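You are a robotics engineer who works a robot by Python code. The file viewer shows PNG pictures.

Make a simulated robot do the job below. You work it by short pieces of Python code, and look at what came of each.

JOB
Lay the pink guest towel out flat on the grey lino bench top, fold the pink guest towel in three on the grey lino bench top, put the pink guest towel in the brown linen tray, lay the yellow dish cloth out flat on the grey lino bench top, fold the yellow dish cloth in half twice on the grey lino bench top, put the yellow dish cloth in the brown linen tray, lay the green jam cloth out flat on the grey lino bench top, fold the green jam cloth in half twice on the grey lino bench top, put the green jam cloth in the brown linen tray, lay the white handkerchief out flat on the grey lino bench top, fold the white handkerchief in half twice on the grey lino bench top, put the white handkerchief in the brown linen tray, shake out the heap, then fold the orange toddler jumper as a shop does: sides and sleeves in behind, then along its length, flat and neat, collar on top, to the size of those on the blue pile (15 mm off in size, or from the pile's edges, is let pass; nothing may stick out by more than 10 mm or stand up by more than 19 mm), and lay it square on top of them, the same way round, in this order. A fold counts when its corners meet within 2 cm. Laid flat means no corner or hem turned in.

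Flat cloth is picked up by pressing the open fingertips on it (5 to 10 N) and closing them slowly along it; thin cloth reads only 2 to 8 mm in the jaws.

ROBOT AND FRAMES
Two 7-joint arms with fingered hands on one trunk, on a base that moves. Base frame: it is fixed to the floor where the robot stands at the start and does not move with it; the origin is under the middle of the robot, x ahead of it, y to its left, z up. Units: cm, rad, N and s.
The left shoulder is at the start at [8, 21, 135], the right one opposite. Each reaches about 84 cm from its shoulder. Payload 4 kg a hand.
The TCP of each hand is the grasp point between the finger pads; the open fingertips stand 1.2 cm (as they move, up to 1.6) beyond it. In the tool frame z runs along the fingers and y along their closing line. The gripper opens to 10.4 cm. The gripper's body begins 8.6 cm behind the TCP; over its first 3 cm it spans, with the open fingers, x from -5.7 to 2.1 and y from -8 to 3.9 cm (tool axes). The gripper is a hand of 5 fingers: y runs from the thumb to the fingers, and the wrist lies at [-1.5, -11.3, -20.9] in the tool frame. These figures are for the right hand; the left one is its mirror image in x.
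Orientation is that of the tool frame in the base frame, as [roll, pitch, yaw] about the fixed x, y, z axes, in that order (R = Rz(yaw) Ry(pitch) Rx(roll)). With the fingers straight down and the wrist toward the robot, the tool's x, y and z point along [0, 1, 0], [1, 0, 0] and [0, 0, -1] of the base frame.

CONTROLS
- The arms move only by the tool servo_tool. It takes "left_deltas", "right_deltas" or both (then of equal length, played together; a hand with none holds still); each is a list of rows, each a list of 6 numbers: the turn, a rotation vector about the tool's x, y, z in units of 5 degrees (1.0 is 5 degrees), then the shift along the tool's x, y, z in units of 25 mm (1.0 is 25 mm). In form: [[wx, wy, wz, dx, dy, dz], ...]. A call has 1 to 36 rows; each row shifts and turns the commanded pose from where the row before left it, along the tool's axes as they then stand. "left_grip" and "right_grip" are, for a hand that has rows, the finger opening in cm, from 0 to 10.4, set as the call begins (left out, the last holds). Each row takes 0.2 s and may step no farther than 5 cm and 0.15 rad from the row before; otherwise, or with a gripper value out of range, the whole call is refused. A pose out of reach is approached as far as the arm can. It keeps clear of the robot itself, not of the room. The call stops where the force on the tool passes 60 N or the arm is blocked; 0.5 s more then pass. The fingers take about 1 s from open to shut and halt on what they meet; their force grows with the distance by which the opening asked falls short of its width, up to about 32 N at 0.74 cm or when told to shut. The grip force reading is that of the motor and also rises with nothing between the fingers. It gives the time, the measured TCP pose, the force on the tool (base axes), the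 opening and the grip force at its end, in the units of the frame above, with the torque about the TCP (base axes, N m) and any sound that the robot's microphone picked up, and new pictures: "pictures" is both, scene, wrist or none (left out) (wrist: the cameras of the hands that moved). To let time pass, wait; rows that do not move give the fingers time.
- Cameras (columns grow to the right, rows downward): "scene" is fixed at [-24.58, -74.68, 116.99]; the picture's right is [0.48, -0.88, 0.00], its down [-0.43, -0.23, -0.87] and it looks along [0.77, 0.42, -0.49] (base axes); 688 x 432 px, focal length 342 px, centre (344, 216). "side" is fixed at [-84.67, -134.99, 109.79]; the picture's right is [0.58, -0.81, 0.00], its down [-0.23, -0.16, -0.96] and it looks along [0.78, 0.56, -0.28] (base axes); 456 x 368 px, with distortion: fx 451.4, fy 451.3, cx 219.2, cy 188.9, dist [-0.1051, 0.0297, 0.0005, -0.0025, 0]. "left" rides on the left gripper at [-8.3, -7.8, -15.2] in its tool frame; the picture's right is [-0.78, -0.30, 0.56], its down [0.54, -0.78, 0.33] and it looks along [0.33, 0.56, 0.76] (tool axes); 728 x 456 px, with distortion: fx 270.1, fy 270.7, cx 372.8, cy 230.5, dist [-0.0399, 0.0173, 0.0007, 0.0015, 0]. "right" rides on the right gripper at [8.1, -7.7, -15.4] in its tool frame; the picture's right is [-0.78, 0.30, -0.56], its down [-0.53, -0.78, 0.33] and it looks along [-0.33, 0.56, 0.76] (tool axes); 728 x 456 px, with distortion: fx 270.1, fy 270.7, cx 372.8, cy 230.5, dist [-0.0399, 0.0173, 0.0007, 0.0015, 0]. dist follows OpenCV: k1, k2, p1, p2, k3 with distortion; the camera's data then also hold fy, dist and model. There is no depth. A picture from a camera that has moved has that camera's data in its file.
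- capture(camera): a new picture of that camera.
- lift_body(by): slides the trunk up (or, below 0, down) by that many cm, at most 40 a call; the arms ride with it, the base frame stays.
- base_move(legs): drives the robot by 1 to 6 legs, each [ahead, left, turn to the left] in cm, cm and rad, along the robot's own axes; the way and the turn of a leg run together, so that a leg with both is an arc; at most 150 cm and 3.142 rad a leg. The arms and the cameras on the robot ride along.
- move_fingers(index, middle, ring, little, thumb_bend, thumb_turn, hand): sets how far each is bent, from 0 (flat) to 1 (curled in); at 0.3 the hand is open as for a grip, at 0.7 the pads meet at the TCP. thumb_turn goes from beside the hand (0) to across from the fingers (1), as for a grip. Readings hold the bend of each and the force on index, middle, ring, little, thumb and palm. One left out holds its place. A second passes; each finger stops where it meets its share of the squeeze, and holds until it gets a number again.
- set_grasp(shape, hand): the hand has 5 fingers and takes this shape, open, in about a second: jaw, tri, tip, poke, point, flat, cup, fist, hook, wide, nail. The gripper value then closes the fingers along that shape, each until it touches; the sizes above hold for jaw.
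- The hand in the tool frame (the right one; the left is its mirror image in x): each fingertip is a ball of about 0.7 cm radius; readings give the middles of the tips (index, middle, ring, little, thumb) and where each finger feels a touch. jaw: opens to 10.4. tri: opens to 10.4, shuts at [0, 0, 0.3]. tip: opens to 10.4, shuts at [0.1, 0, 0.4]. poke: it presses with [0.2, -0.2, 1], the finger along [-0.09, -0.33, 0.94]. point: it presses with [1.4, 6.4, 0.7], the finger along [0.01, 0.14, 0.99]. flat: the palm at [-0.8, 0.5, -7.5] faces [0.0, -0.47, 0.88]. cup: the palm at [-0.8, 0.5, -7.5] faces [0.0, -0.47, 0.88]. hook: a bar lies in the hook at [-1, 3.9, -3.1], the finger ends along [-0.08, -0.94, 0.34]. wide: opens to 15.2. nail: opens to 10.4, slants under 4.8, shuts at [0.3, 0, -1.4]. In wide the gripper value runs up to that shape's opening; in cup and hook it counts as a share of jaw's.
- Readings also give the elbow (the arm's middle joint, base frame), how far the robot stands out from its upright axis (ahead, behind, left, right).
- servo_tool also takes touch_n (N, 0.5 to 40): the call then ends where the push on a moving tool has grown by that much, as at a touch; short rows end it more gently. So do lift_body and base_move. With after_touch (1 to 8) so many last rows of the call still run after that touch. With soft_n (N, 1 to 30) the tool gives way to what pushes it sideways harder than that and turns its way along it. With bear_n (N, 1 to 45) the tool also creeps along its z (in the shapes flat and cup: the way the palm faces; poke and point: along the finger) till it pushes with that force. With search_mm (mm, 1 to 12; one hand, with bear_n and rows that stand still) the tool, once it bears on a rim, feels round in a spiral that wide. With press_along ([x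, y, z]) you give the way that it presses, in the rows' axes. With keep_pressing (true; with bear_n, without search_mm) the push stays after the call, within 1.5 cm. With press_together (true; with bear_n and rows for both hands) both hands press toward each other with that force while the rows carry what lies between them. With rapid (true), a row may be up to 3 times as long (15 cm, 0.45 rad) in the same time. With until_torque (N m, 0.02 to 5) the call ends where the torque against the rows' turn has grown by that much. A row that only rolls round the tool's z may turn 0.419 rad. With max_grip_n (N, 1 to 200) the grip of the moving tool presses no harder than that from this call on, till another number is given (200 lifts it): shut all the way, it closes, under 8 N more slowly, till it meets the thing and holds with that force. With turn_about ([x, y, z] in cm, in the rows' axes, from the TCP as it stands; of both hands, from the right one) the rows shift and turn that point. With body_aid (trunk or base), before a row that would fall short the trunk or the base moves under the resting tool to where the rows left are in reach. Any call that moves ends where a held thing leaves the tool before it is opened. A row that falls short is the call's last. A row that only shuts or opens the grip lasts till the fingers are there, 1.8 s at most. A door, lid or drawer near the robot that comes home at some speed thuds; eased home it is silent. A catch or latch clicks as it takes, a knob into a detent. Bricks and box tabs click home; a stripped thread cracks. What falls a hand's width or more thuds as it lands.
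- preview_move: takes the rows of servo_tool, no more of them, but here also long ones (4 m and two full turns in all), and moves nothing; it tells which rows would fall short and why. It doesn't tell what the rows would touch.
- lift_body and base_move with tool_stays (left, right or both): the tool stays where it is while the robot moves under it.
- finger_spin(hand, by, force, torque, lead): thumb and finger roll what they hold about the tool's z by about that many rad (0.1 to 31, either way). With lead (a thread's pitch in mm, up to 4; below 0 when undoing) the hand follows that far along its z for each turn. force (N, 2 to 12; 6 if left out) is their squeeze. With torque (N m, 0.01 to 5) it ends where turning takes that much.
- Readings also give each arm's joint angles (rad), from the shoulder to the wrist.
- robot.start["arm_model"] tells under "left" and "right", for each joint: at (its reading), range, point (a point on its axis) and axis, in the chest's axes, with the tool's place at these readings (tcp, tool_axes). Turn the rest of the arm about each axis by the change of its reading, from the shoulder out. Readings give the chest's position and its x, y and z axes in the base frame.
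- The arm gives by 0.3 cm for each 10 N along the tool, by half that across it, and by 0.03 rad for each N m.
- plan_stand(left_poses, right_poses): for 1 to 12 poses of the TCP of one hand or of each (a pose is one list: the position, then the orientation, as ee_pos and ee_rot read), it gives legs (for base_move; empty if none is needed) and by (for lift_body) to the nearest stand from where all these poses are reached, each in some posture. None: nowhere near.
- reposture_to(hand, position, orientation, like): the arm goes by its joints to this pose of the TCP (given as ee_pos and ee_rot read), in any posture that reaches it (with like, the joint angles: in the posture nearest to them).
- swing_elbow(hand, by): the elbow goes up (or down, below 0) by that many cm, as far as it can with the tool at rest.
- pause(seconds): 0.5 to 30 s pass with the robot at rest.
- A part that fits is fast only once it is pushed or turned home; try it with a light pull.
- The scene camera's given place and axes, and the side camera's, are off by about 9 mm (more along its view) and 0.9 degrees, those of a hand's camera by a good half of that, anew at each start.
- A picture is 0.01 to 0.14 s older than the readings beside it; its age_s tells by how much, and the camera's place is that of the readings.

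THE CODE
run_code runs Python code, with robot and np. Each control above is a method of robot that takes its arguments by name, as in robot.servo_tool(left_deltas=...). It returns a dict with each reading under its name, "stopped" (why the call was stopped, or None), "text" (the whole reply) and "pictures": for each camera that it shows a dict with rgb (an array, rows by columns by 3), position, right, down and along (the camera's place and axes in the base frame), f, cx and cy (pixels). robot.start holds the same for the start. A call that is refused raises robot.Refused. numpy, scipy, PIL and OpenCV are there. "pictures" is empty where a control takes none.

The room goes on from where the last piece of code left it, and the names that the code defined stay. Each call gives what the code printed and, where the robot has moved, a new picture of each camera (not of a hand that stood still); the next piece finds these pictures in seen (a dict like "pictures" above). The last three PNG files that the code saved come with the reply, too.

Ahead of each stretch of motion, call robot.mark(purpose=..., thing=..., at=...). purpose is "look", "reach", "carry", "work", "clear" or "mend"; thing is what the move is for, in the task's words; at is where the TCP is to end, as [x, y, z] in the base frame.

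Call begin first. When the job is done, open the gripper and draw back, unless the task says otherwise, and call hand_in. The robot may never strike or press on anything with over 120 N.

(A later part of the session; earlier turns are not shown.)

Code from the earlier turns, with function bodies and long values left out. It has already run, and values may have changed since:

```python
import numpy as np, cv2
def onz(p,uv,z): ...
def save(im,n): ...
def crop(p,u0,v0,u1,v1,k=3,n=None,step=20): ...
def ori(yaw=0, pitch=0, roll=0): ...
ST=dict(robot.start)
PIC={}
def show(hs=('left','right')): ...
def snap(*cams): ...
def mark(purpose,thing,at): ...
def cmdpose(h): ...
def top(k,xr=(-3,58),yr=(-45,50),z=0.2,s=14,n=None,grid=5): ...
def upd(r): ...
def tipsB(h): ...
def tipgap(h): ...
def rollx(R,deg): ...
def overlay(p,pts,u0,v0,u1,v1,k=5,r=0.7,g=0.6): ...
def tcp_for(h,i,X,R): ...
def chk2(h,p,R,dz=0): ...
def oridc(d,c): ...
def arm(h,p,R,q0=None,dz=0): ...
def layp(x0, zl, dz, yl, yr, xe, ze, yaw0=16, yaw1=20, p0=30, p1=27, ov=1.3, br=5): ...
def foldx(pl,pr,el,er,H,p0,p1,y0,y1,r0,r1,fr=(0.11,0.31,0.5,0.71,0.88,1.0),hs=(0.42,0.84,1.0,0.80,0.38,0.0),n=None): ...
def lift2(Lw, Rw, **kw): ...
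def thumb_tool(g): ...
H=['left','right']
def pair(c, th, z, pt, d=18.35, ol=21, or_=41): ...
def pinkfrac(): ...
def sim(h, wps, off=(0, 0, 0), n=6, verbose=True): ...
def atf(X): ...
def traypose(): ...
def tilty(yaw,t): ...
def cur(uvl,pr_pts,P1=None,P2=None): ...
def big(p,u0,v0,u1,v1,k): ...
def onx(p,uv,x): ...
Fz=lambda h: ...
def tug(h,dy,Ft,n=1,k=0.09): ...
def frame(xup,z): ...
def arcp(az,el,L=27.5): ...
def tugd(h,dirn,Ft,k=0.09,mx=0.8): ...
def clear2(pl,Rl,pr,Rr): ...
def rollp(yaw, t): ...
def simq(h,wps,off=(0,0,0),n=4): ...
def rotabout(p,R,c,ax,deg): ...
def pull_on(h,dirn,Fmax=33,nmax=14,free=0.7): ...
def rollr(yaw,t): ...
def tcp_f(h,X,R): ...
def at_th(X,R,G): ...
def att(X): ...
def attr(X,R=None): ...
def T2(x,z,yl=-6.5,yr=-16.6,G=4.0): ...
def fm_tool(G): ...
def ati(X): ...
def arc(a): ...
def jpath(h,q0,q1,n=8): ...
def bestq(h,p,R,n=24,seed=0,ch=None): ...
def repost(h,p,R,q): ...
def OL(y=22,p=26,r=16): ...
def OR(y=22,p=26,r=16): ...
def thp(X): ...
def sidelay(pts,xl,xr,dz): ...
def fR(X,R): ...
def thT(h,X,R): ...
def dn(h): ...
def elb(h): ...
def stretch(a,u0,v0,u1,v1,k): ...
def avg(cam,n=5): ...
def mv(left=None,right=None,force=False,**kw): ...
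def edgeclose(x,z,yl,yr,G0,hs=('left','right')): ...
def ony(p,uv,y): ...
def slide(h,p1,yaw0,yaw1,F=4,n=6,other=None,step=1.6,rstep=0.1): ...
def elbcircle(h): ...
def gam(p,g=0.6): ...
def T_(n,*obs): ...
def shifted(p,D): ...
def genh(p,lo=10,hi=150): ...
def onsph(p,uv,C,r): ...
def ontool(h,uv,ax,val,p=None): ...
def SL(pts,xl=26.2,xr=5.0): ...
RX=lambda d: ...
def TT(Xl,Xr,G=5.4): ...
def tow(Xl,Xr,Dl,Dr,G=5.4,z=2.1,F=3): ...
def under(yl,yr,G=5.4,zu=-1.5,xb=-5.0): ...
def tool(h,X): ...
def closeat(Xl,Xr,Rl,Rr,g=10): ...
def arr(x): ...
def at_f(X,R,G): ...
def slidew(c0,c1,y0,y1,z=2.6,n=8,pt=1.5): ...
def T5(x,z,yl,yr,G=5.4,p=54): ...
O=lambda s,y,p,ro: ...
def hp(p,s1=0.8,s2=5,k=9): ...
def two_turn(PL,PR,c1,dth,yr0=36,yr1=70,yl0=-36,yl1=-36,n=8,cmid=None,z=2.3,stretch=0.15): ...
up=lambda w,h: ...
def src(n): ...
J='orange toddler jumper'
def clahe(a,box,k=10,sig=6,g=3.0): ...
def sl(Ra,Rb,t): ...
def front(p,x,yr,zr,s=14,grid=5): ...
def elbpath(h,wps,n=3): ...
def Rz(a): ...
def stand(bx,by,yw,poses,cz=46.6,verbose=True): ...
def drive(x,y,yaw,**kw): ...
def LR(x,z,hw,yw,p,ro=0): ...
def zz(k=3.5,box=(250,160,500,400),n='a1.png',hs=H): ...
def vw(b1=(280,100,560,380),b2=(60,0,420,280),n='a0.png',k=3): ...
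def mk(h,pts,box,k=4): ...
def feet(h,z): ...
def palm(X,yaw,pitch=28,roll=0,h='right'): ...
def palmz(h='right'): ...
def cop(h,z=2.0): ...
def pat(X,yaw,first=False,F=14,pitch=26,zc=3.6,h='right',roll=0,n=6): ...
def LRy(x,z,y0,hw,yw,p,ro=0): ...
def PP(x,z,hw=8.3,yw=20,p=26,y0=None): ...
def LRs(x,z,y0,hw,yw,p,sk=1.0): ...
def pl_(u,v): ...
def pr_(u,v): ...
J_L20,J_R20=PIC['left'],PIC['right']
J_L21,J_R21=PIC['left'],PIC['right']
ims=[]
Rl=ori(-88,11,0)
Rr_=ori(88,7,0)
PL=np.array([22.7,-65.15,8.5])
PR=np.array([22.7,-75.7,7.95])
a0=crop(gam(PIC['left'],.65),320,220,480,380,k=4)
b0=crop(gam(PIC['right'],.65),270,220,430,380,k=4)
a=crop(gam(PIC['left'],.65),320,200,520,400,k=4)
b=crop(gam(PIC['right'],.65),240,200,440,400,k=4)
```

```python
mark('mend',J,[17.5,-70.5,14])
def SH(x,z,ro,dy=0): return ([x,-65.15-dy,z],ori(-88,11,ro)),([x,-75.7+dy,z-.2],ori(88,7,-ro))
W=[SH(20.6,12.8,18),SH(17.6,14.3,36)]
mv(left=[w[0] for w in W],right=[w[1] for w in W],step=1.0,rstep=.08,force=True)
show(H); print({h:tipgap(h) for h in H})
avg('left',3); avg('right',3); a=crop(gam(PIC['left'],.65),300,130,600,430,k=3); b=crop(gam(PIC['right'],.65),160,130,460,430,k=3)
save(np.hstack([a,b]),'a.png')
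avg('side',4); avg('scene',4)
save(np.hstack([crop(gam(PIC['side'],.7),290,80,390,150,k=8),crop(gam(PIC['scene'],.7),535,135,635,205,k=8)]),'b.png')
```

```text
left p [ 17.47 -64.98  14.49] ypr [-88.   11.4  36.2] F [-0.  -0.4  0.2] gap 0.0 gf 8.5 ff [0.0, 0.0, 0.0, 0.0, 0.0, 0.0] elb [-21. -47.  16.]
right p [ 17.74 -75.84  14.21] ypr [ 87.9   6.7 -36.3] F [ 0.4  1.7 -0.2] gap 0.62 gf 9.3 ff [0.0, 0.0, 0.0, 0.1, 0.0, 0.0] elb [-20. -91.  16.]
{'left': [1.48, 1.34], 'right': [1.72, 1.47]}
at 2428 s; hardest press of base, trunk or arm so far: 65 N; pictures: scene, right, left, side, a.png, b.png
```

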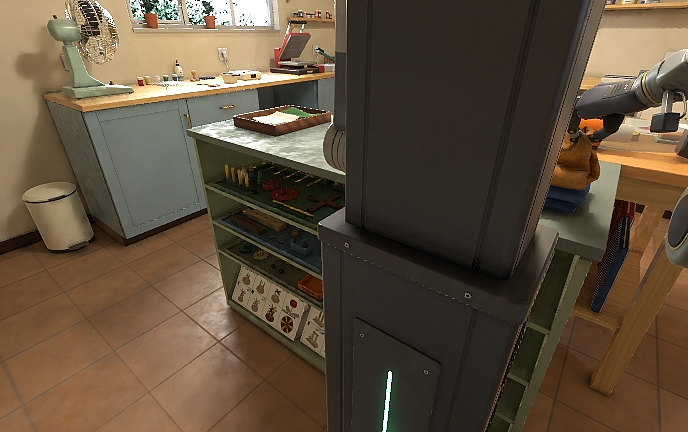

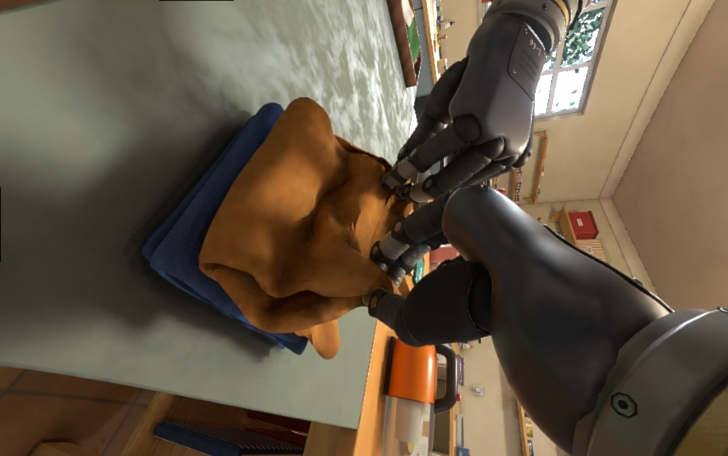

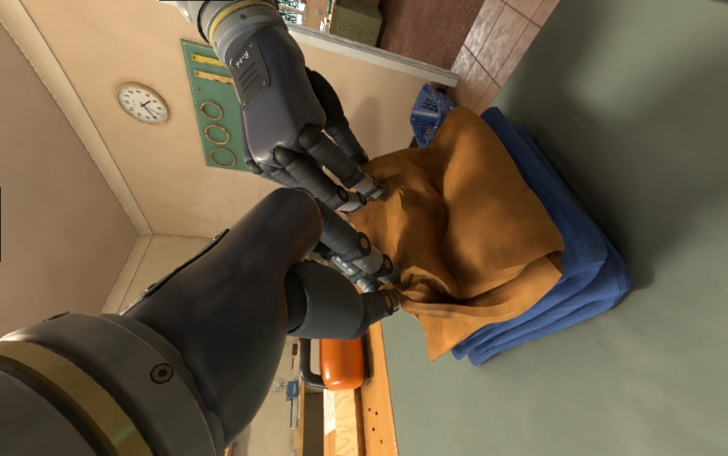

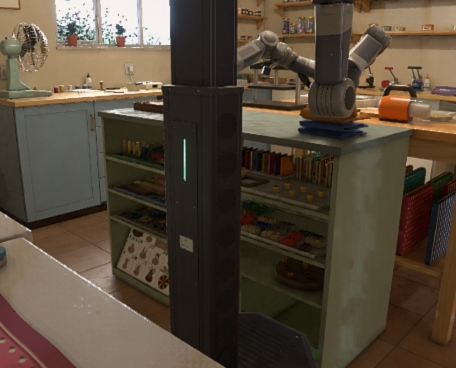

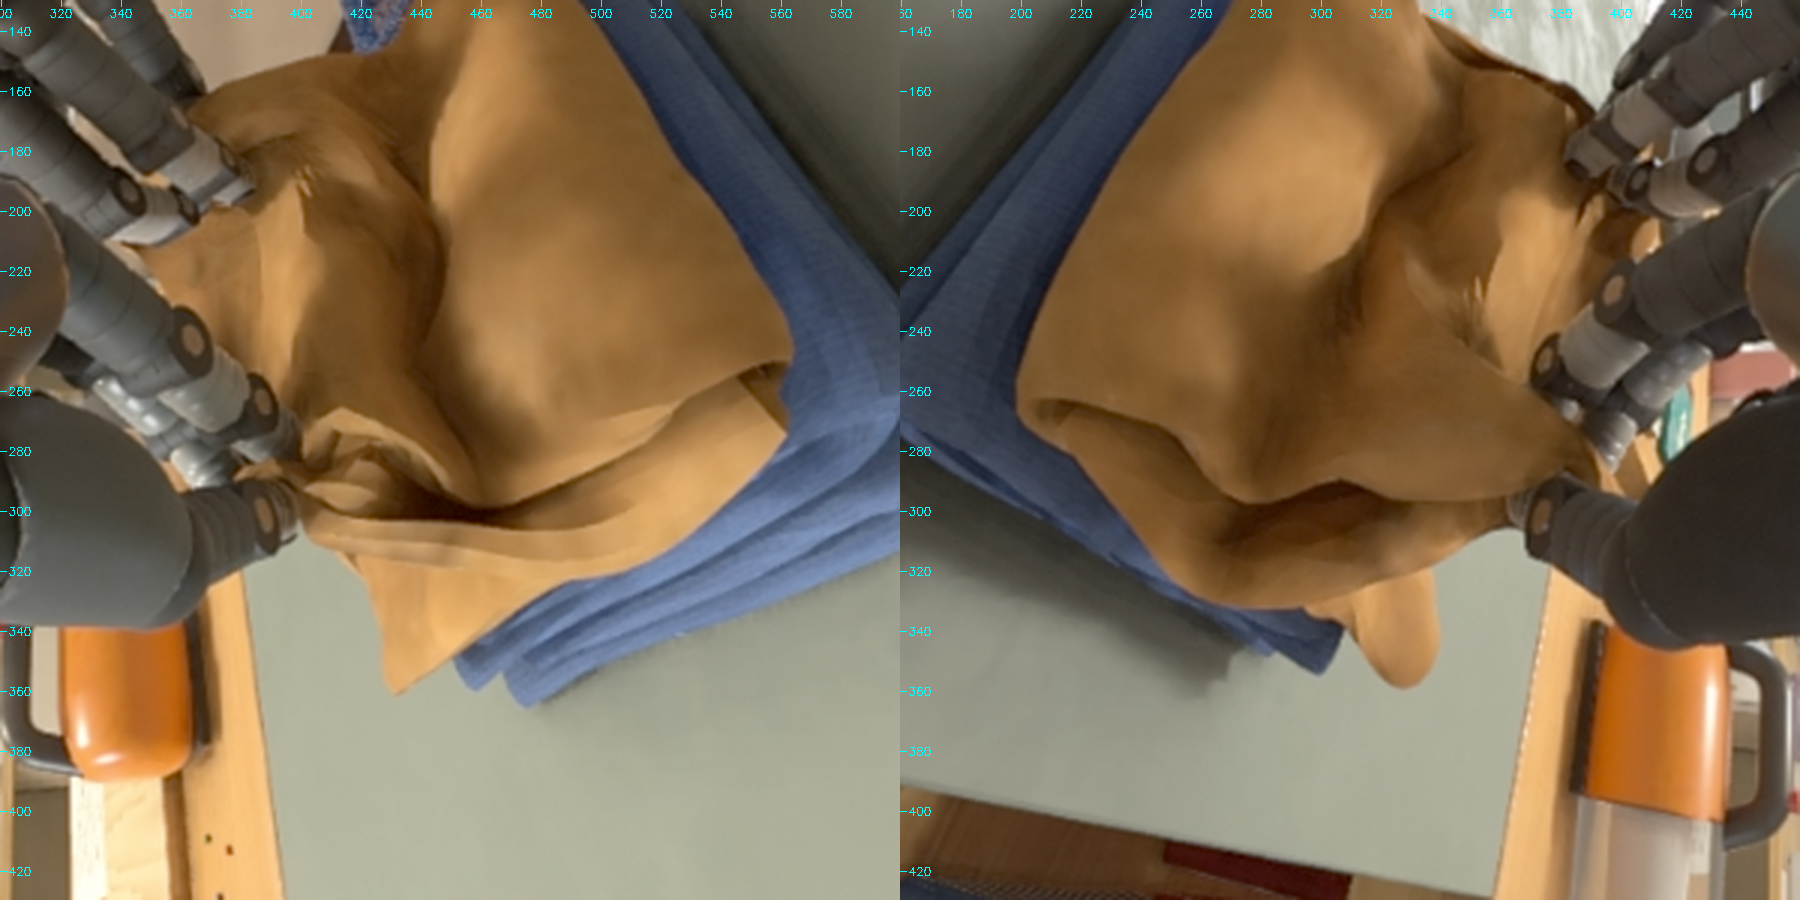

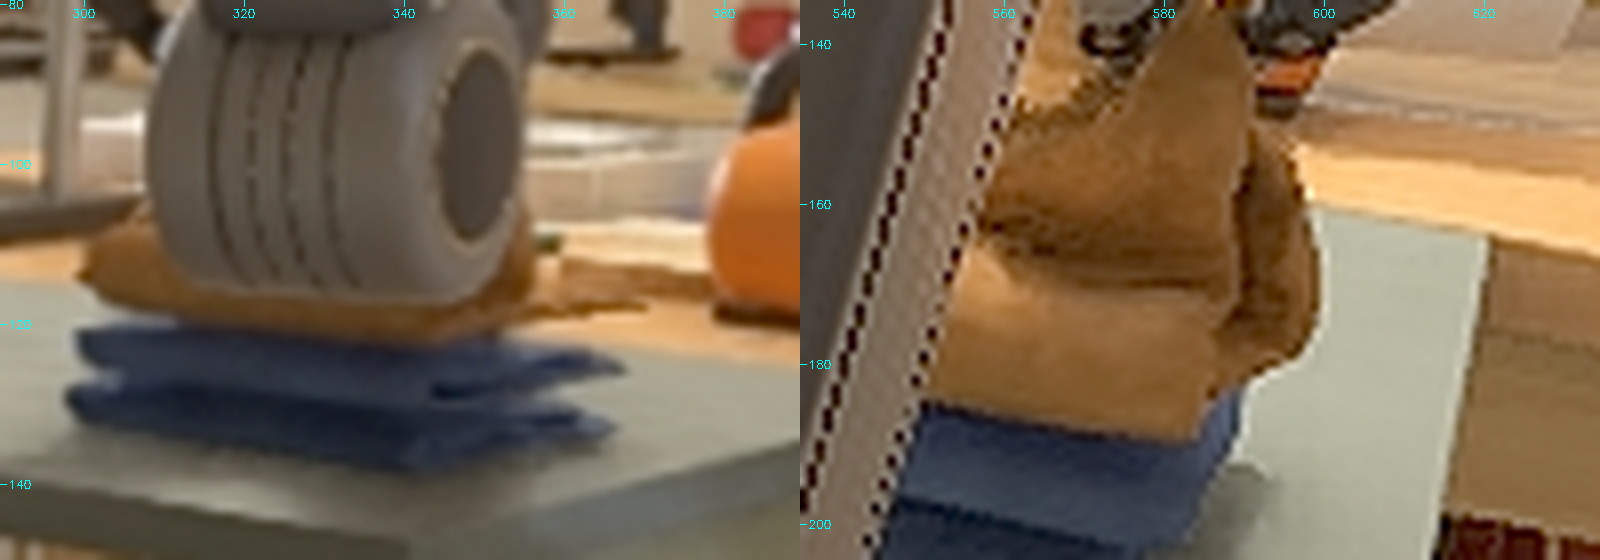

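```python
mark('mend',J,[14.3,-70.5,14.3])
W=[SH(14.3,14.4,56)]
mv(left=[w[0] for w in W],right=[w[1] for w in W],step=1.0,rstep=.08)
p,R=cmdpose('right')
mv(right=[(p,R)],rg=3.6,hold=2,ease=False,force=True)
mark('mend',J,[33,-79,17])
mv(right=[(p-R[:,2]*3.5+[0,-.3,0],R),([17,-83,23],ori(80,8,-25)),([33,-79,17],ori(55,8,0))],rg=4,step=3)
show(H)
avg('left',3); avg('right',4); a=crop(gam(PIC['left'],.65),300,100,630,430,k=3); b=crop(gam(PIC['right'],.75),40,60,370,390,k=3)
save(np.hstack([a,b]),'a.png')
avg('side',4); avg('scene',4)
save(np.hstack([crop(gam(PIC['side'],.7),290,80,390,150,k=8),crop(gam(PIC['scene'],.7),535,135,635,205,k=8)]),'b.png')
```

```text
left p [ 14.5  -65.25  14.29] ypr [-88.4  10.7  56.1] F [ 0.1  0.5 -0.6] gap 0.0 gf 9.2 ff [0.0, 0.0, 0.0, 0.0, 0.0, 0.1] elb [-32. -51.  18.]
right p [ 32.99 -78.94  16.63] ypr [54.7  7.8  0.2] F [-0.  -0.4  0.4] gap 3.73 gf 0.0 ff [0.0, 0.2, 0.1, 0.0, 0.0, 0.0] elb [ -2. -93.  24.]
at 2435 s; hardest press of base, trunk or arm so far: 65 N; pictures: scene, right, left, side, a.png, b.png
```

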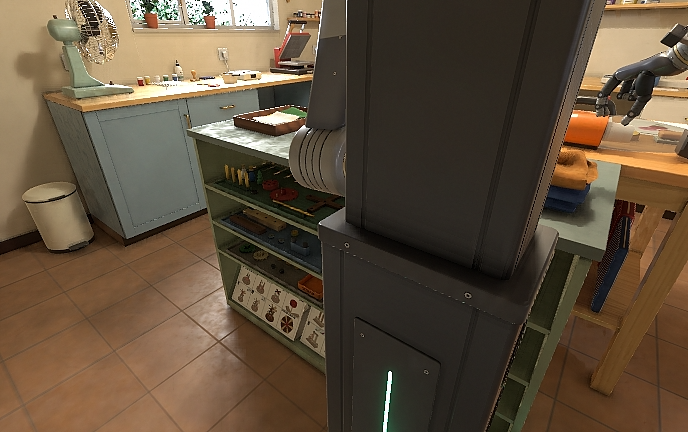

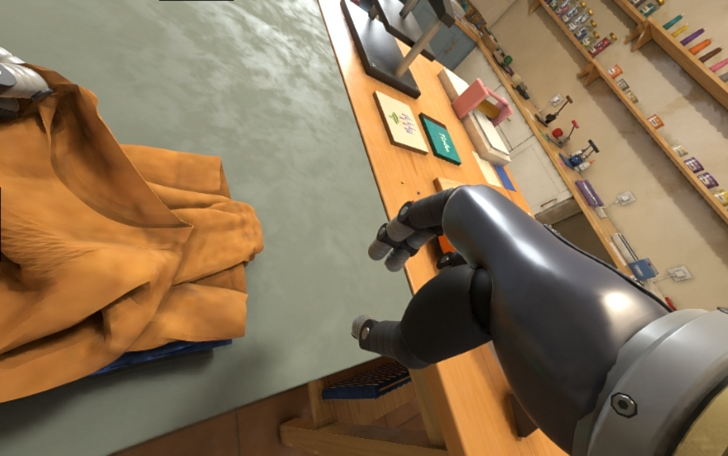

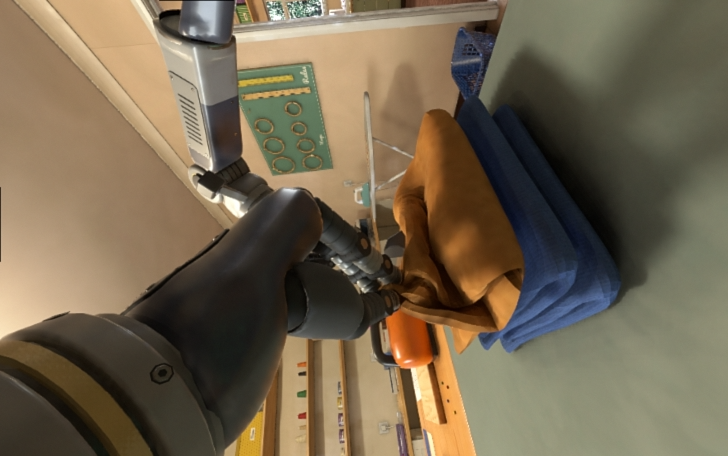

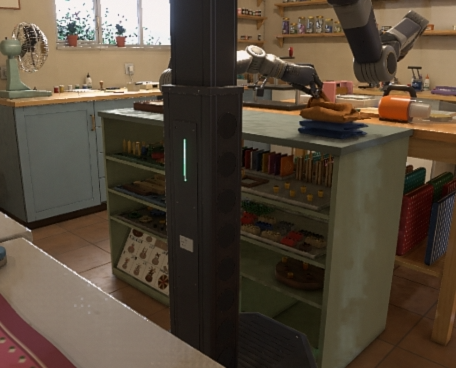

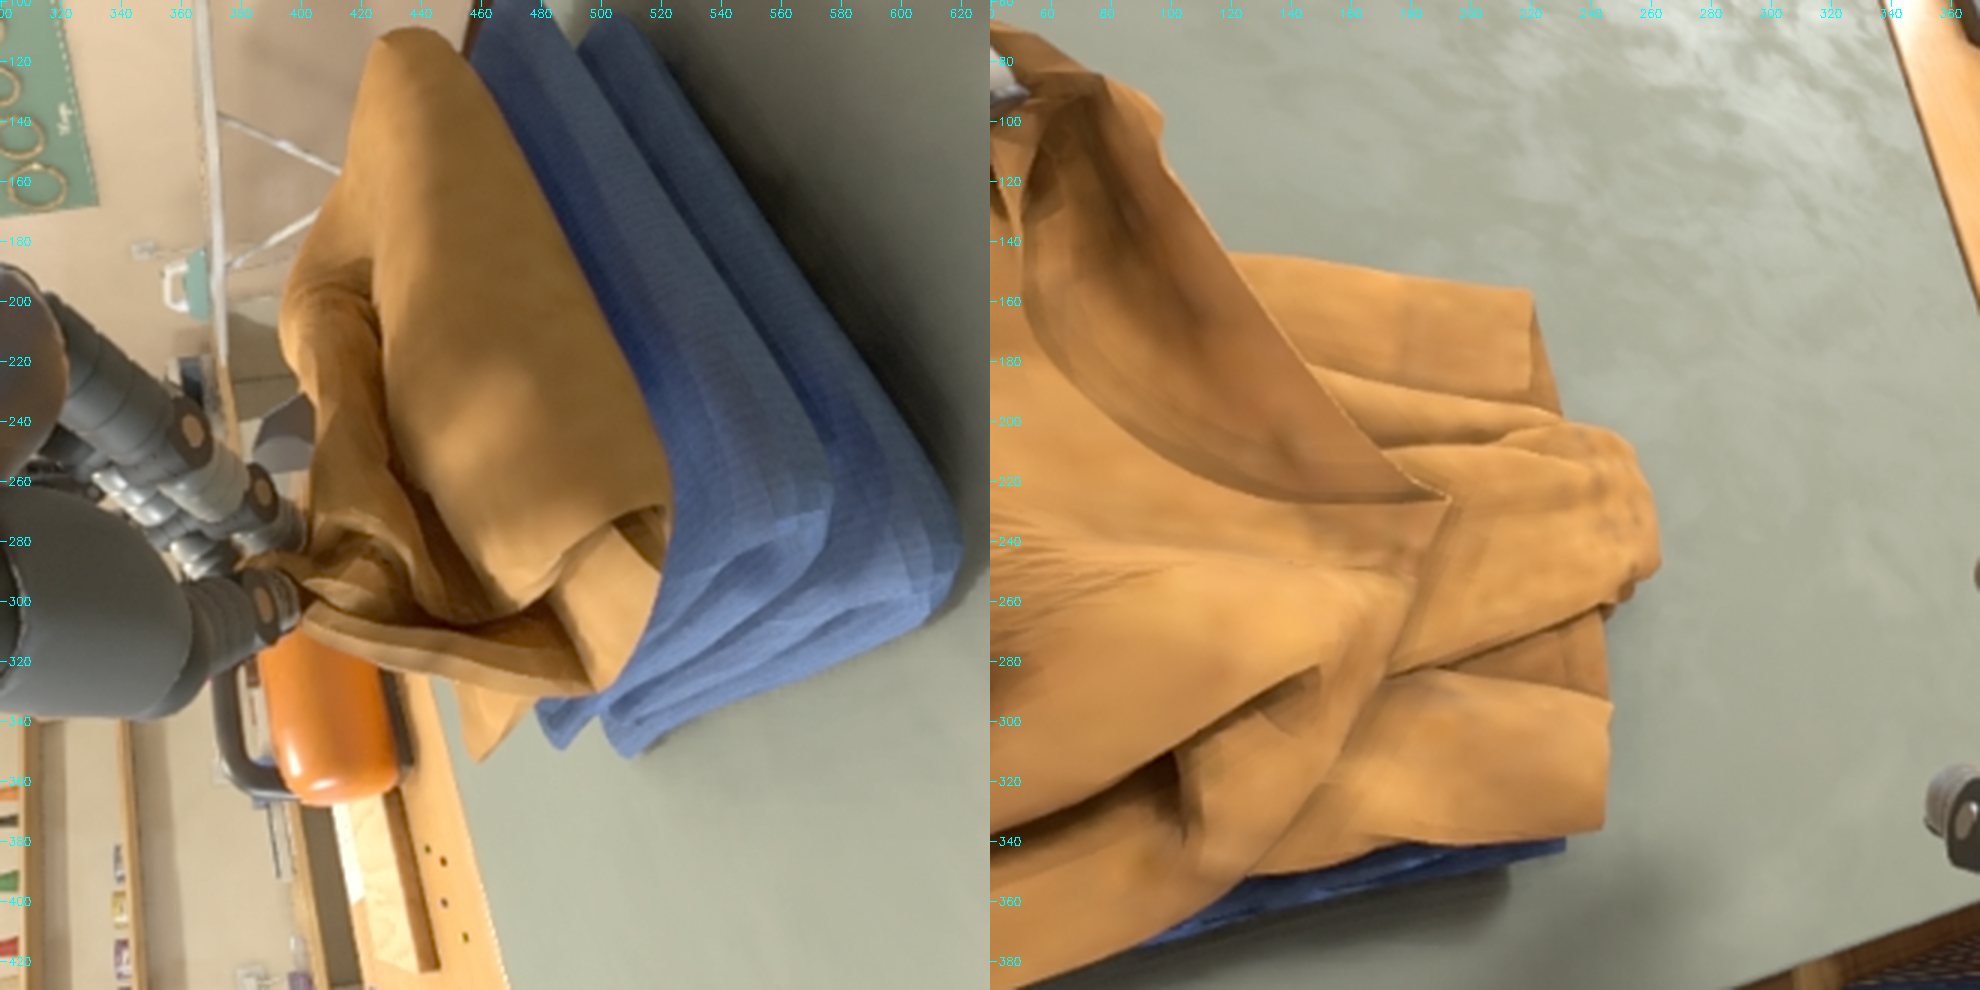

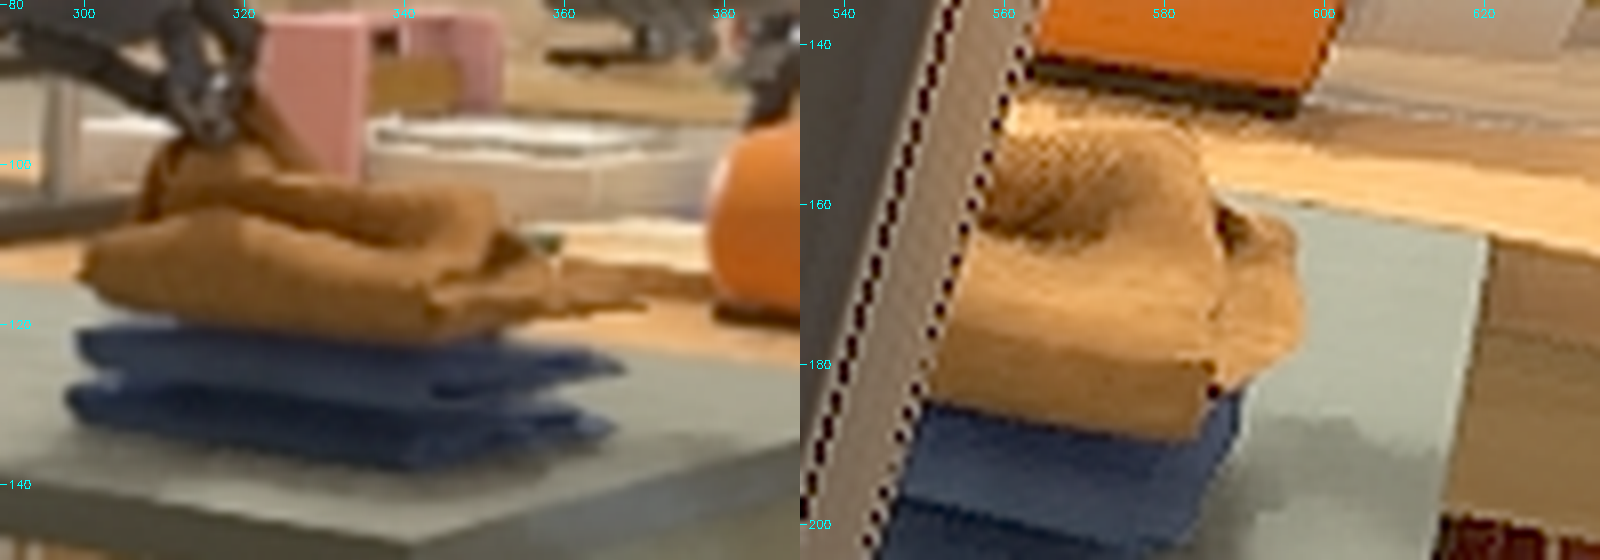

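```python
J_R22=PIC['right']; J_L22=PIC['left']
print('Rcollar ray',[onz(J_R22,(193,226),z).round(1) for z in (8,9.5,11)])
print('Lcollar ray',[onz(J_R22,(76,85),z).round(1) for z in (13,15,17)])
T_('cuffR',(J_R22,(263,248)),(J_L20,pl_(491,484)),(J_R20,pr_(1225,511)))
T_('low',(J_R22,(254,258)),(J_R20,(200,243)))
mark('mend',J,[30,-70,10])
upd(robot.set_grasp(shape='hook',hand='right'))
print(np.array(ST['right_fingertips']).round(1), ST['right_finger_gap'], [ (k,v) for k,v in ST.items() if 'bend' in k])
snap('right'); save(PIC['right']['rgb'],'a.png')
```

```text
Rcollar ray [array([ 23.2, -70.3,   8. ]), array([ 23. , -71.1,   9.5]), array([ 22.9, -71.8,  11. ])]
Lcollar ray [array([ 16.8, -63.3,  13. ]), array([ 17.3, -65.4,  15. ]), array([ 17.7, -67.5,  17. ])]
cuffR [ 30.  -70.3   3.6] [0.1, 0.02, 0.09]
low [ 29.4 -71.    2.1] [0.03, 0.03]
[[ 0.7  3.3 -1.7]
 [-1.1  3.8 -1.1]
 [-2.8  3.4 -1.4]
 [-4.8  2.4 -2.8]
 [ 4.9  4.9 -4.2]] 4.0 [('left_bend', [0.68, 0.7, 1.0, 1.0, 0.7, 1.0]), ('right_bend', [0.59, 0.51, 0.55, 0.63, 0.74, 0.17])]
at 2437 s; hardest press of base, trunk or arm so far: 65 N; pictures: scene, side, a.png
```

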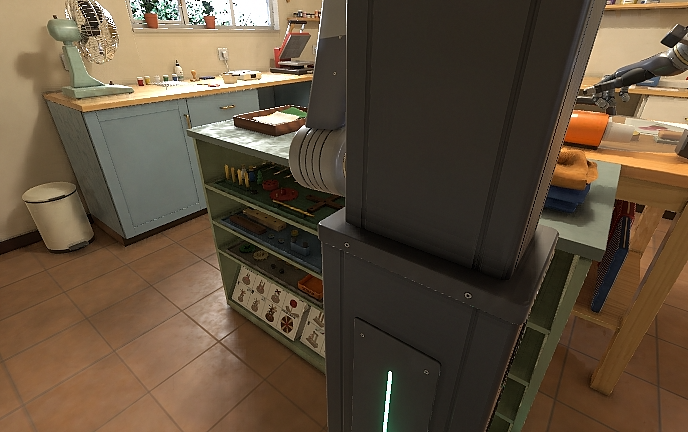

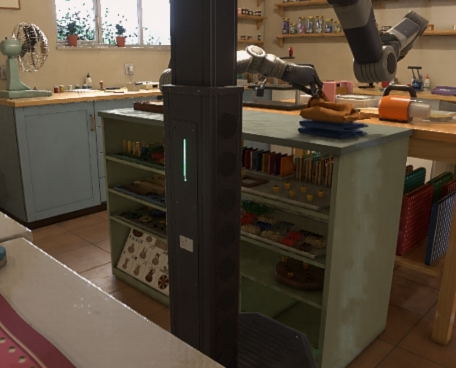

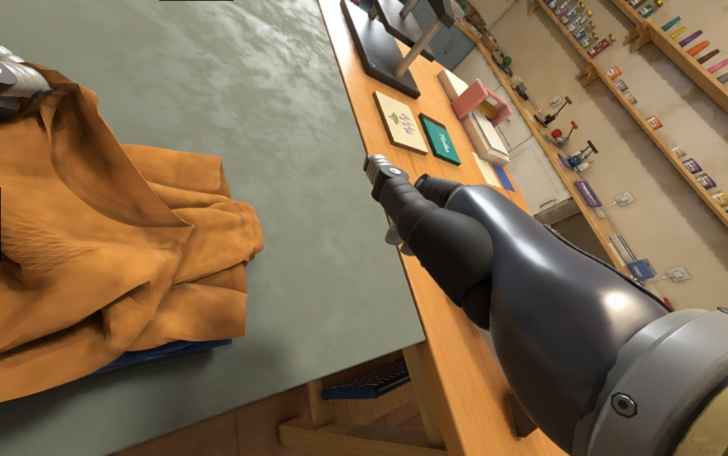

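```python
TP=np.array(ST['right_fingertips']); MT=TP[1]
def HK(x,z,y=-69.3,yaw=7,pitch=-18,roll=8):
    R=ori(yaw,pitch,roll); return np.array([x,y,z],float)-R@MT,R
for a in [(32.3,1.7),(28.7,1.7),(30.8,6),(22,9.3)]:
    p,R=HK(*a); print(a,p.round(1),(p+TP@R.T).round(1).tolist(),'thenar',(p+R@[1.5,-3,-9]).round(1),'cam',(p+R@[8.1,-7.7,-15.4]).round(1))
QN={h:ST[h+'_joint angles'] for h in H}
stand(-29.5,-69.7,0,[('right',*HK(32.3,1.7)),('right',*HK(28.7,1.7)),('right',*HK(22,9.3))])
mark('mend',J,HK(32.3,1.9)[0])
mv(right=[HK(34.5,11,y=-71,yaw=20,pitch=-8,roll=5),HK(32.3,2.0)],step=2.5)
show(['right']); print(tipsB('right').round(1))
avg('right',3); save(crop(gam(PIC['right'],.7),140,60,540,400,k=3),'a.png')
```

```text
(32.3, 1.7) [ 28.3 -68.6   2. ] [[31.9, -67.6, 2.7], [32.3, -69.3, 1.7], [32.2, -71.1, 1.9], [31.8, -73.3, 3.3], [33.9, -63.6, 5.1]] thenar [ 28.2 -68.4  11.6] cam [ 25.3 -63.   20. ]
(28.7, 1.7) [ 24.7 -68.6   2. ] [[28.3, -67.6, 2.7], [28.7, -69.3, 1.7], [28.6, -71.1, 1.9], [28.2, -73.3, 3.3], [30.3, -63.6, 5.1]] thenar [ 24.6 -68.4  11.6] cam [ 21.7 -63.   20. ]
(30.8, 6) [ 26.8 -68.6   6.3] [[30.4, -67.6, 7.0], [30.8, -69.3, 6.0], [30.7, -71.1, 6.2], [30.3, -73.3, 7.6], [32.4, -63.6, 9.4]] thenar [ 26.7 -68.4  15.9] cam [ 23.8 -63.   24.3]
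(22, 9.3) [ 18.  -68.6   9.6] [[21.6, -67.6, 10.3], [22.0, -69.3, 9.3], [21.9, -71.1, 9.5], [21.5, -73.3, 10.9], [23.6, -63.6, 12.7]] thenar [ 17.9 -68.4  19.2] cam [ 15.  -63.   27.6]
(-29.5, -69.7, 0)
   ('right', 0.0, 0.77, 4, np.float64(53.6), [27.0, -16.0, -23.0])
   ('right', 0.0, 0.72, 6, np.float64(50.6), [22.0, -14.0, -26.0])
   ('right', 0.0, 0.4, 6, np.float64(42.0), [19.0, -14.0, -27.0])
right p [ 28.26 -68.62   2.64] ypr [  7.2 -17.7   8.1] F [0.3 0.7 0.1] gap 4.0 gf 0.0 ff [0.1, 0.0, 0.0, 0.1, 0.0, 0.0] elb [ -3. -86.  23.]
[[ 31.9 -67.7   3.3]
 [ 32.2 -69.4   2.4]
 [ 31.9 -71.2   2.8]
 [ 31.7 -73.2   4.2]
 [ 33.8 -63.6   5.8]]
at 2439 s; hardest press of base, trunk or arm so far: 65 N; pictures: scene, right, side, a.png
```

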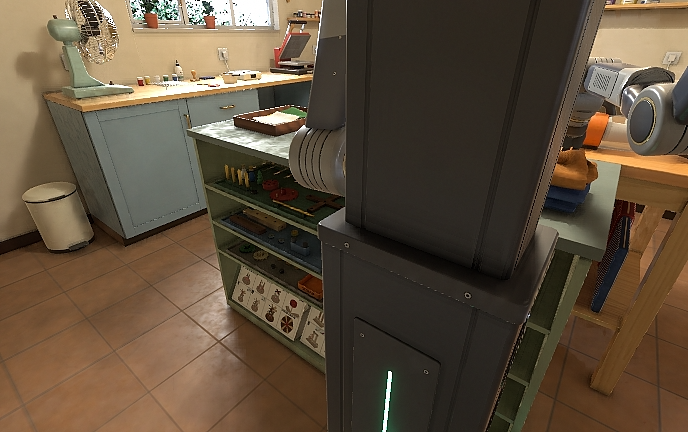

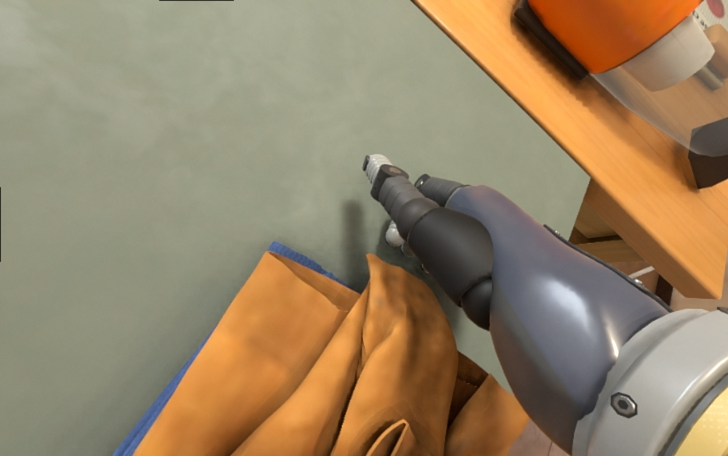

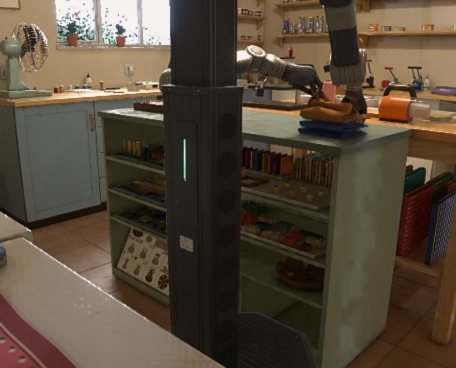

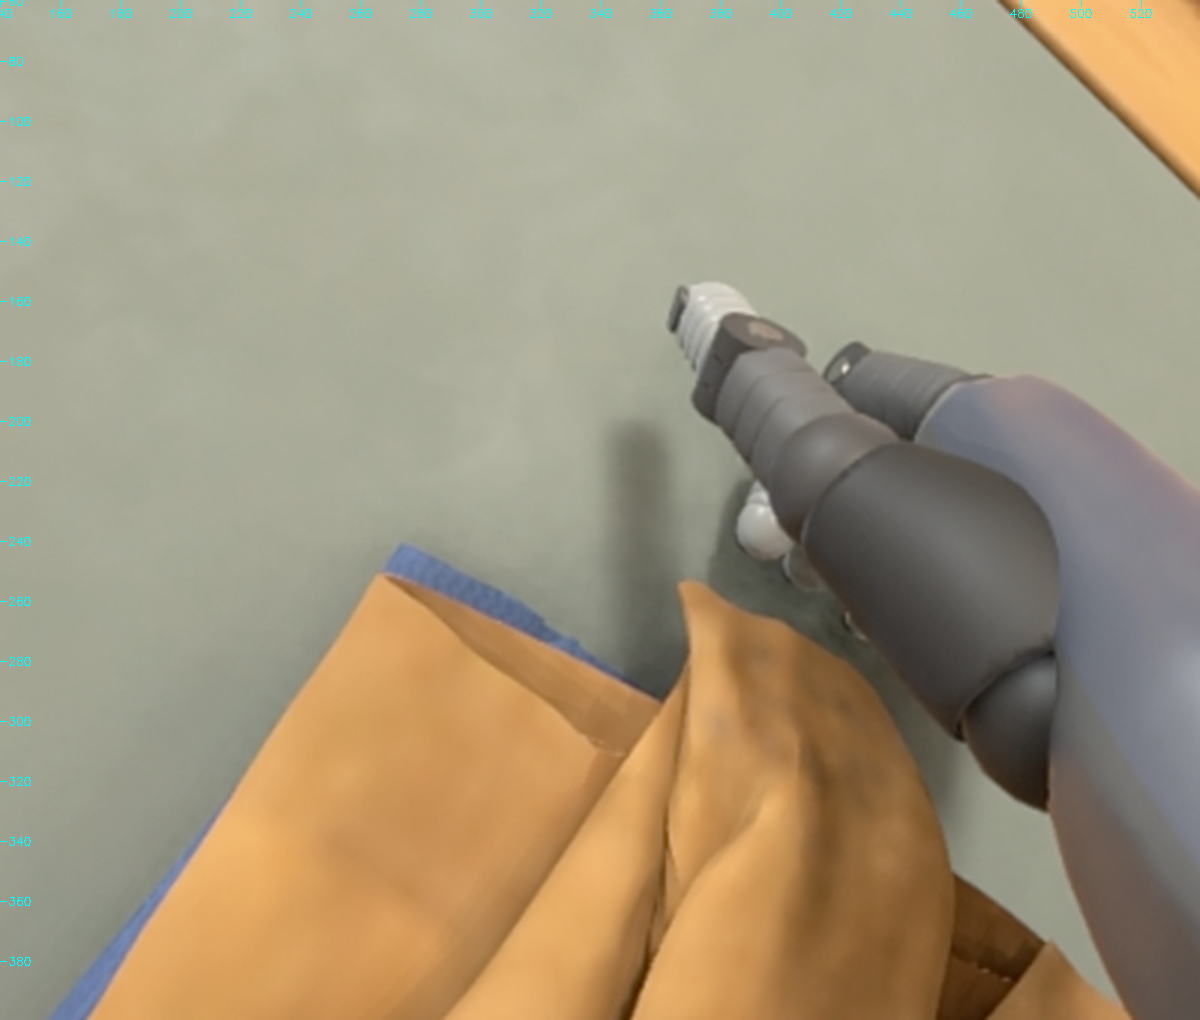

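```python
J_R23=PIC['right']
T_('cuffL',(J_R23,(368,254)),(J_L20,pl_(512,600)))
T_('Rcollar',(J_R23,(408,421)),(J_R22,(193,226)))
mark('mend',J,HK(30.6,7)[0])
mv(right=[HK(31.6,1.45),HK(28.8,1.45)],step=0.8,touch_n=4,force=True)
show(['right']); print(tipsB('right').round(1))
snap('right'); a=crop(gam(PIC['right'],.7),240,130,540,430,k=3)
if abs(ST['right_wrist_force'][2])<5 and tipsB('right')[1][0]<29.5:
    mv(right=[HK(29.6,3.3),HK(30.2,6.0),HK(29.6,8.2)],step=0.9,force=True)
show(['right']); print(tipsB('right').round(1))
avg('right',3); save(np.hstack([a,crop(gam(PIC['right'],.7),240,130,540,430,k=3)]),'a.png')
avg('side',3); save(crop(gam(PIC['side'],.7),290,80,390,150,k=8),'b.png')
```

```text
cuffL [ 29.5 -66.8   2.1] [0.17, 0.17]
Rcollar [ 23.1 -70.7   8.9] [0.04, 0.04]
stopped: stopped in row 4 (right hand): the force on the tool changed by as much as was asked; the commanded pose now lies on the row's line, as far along as the tool got
right p [ 27.89 -68.46   1.94] ypr [  6.6 -17.9   7.6] F [-0.8 -1.1  2.1] gap 3.98 gf 0.1 ff [0.0, 2.8, 0.1, 0.0, 0.0, 0.1] elb [ -3. -86.  23.]
STOPPED stopped in row 4 (right hand): the force on the tool changed by as much as was asked; the commanded pose now lies on the row's line, as far along as the tool got
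[[ 31.5 -67.5   2.6]
 [ 31.6 -69.1   1.7]
 [ 31.5 -71.1   2.1]
 [ 31.2 -73.    3.6]
 [ 33.5 -63.5   5. ]]
right p [ 27.89 -68.46   1.94] ypr [  6.6 -17.9   7.6] F [-0.8 -1.1  2.1] gap 3.98 gf 0.1 ff [0.0, 2.8, 0.1, 0.0, 0.0, 0.1] elb [ -3. -86.  23.]
[[ 31.5 -67.5   2.6]
 [ 31.6 -69.1   1.7]
 [ 31.5 -71.1   2.1]
 [ 31.2 -73.    3.6]
 [ 33.5 -63.5   5. ]]
at 2440 s; hardest press of base, trunk or arm so far: 65 N; pictures: scene, right, side, a.png, b.png
```

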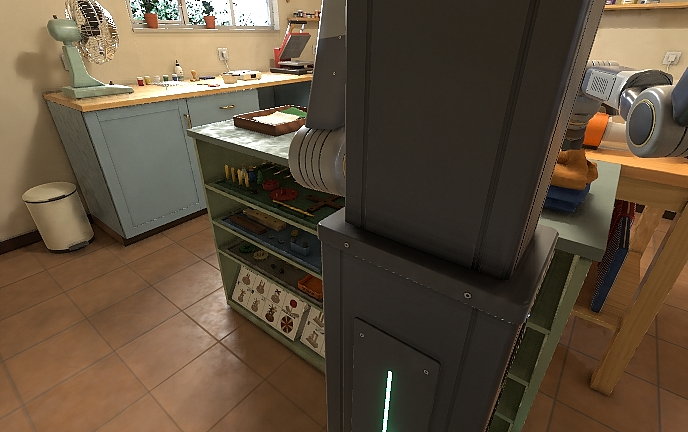

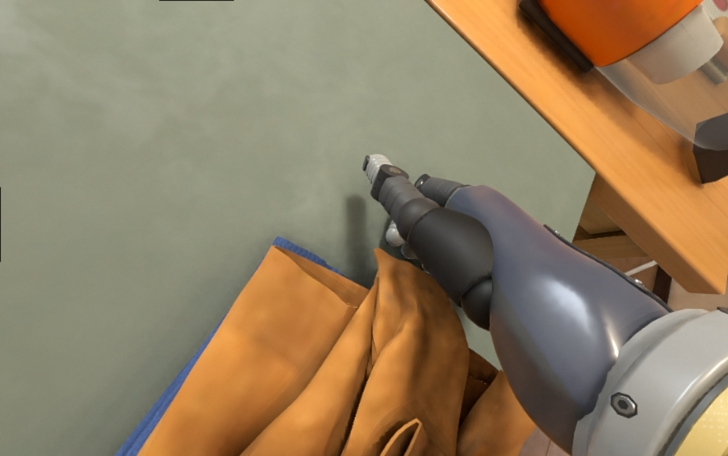

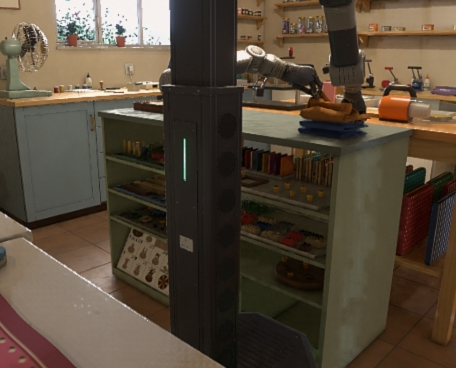

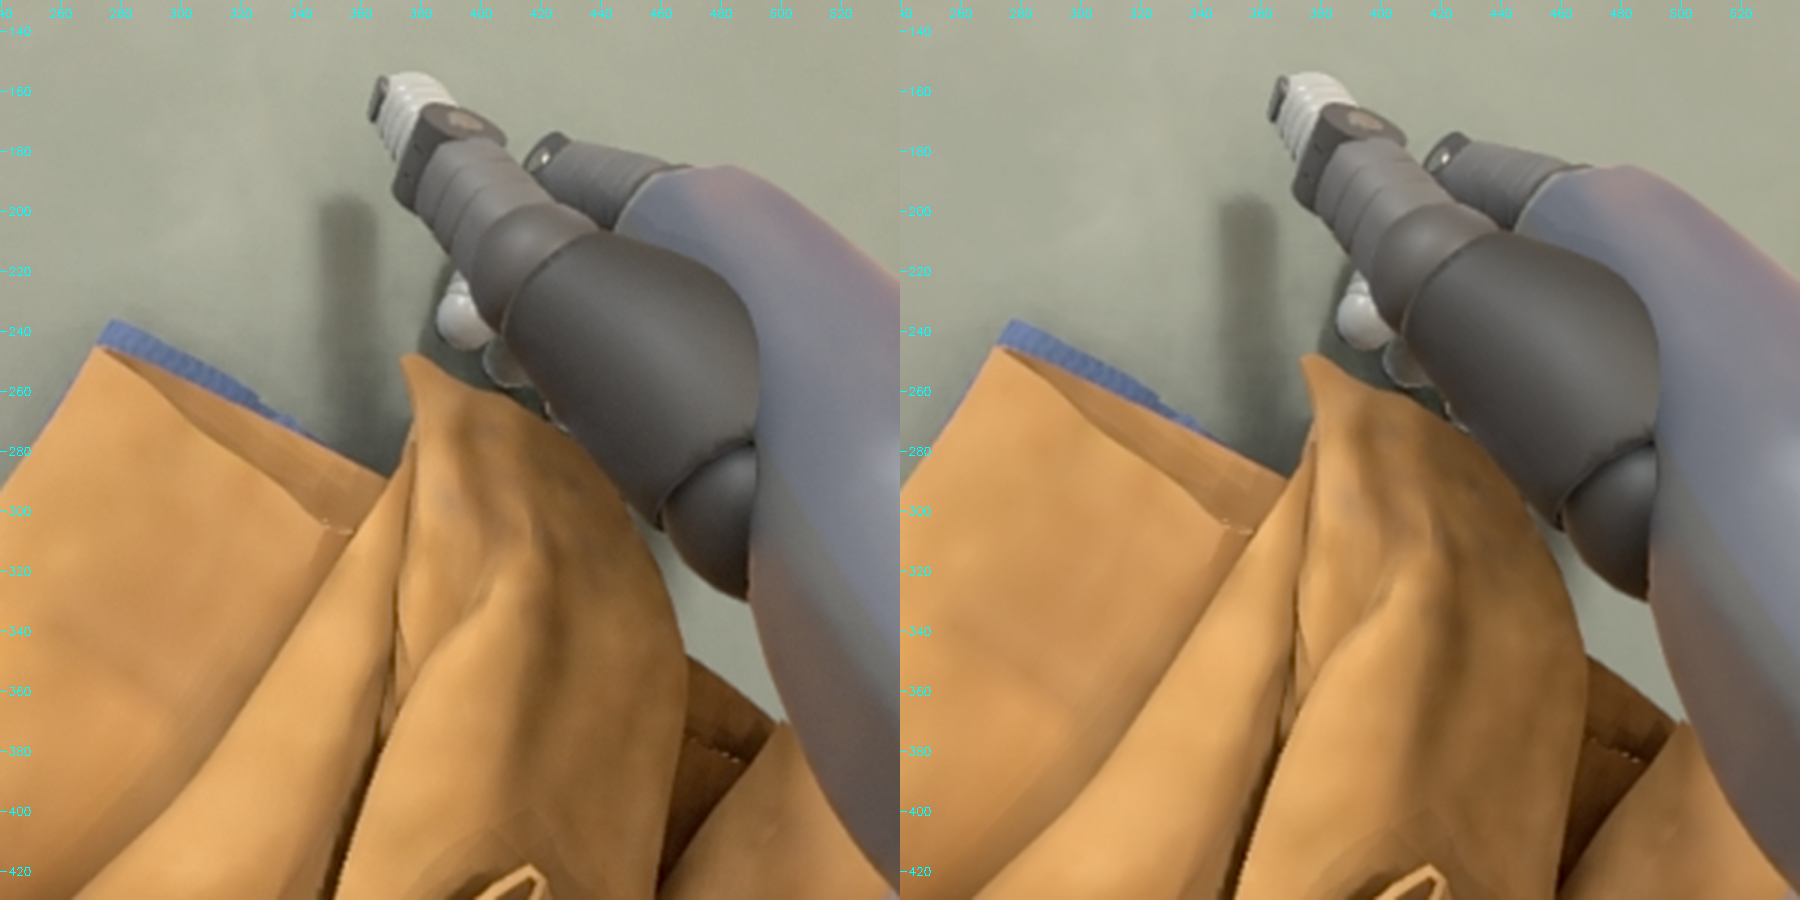

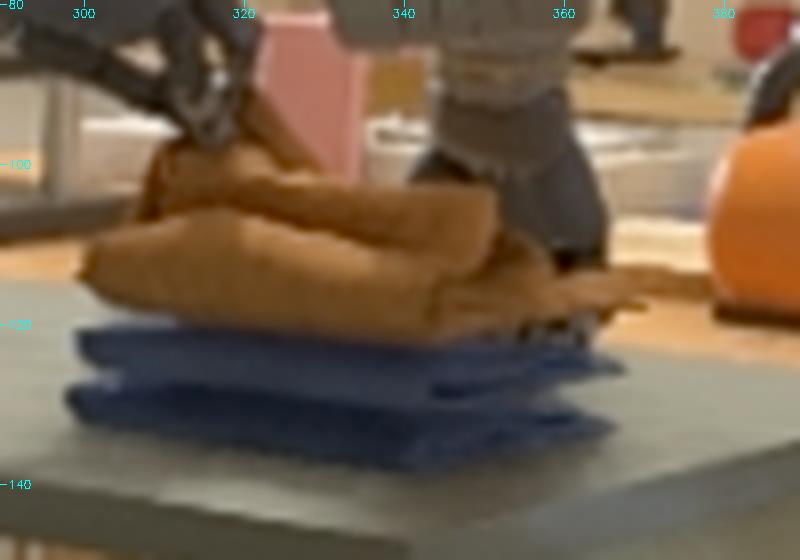

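```python
mv(right=[HK(32.2,3.6,y=-69.9,yaw=4,pitch=-22,roll=3)],step=1.2,force=True)
upd(robot.move_fingers(index=0.52,middle=0.49,ring=0.5,hand='right'))
TP=np.array(ST['right_fingertips']); MT=TP[1]; print(TP.round(2)); print(tipsB('right').round(1)); show(['right'])
snap('right'); save(crop(gam(PIC['right'],.7),240,130,540,430,k=3),'a.png')
```

```text
[[ 0.71  2.59 -1.27]
 [-1.14  3.   -0.6 ]
 [-2.75  2.4  -1.23]
 [-4.55  2.18 -3.04]
 [ 4.88  4.91 -4.23]]
[[ 31.  -68.3   4.2]
 [ 31.2 -70.1   3.3]
 [ 31.  -71.7   4. ]
 [ 31.6 -73.6   5.7]
 [ 34.  -64.    6.2]]
right p [ 28.17 -69.13   3.91] ypr [  4.5 -22.    3.3] F [-0.1  0.6  0. ] gap 4.15 gf 0.1 ff [0.0, 0.1, 0.0, 0.0, 0.0, 0.0] elb [ -2. -85.  25.]
at 2443 s; hardest press of base, trunk or arm so far: 65 N; pictures: scene, right, side, a.png
```

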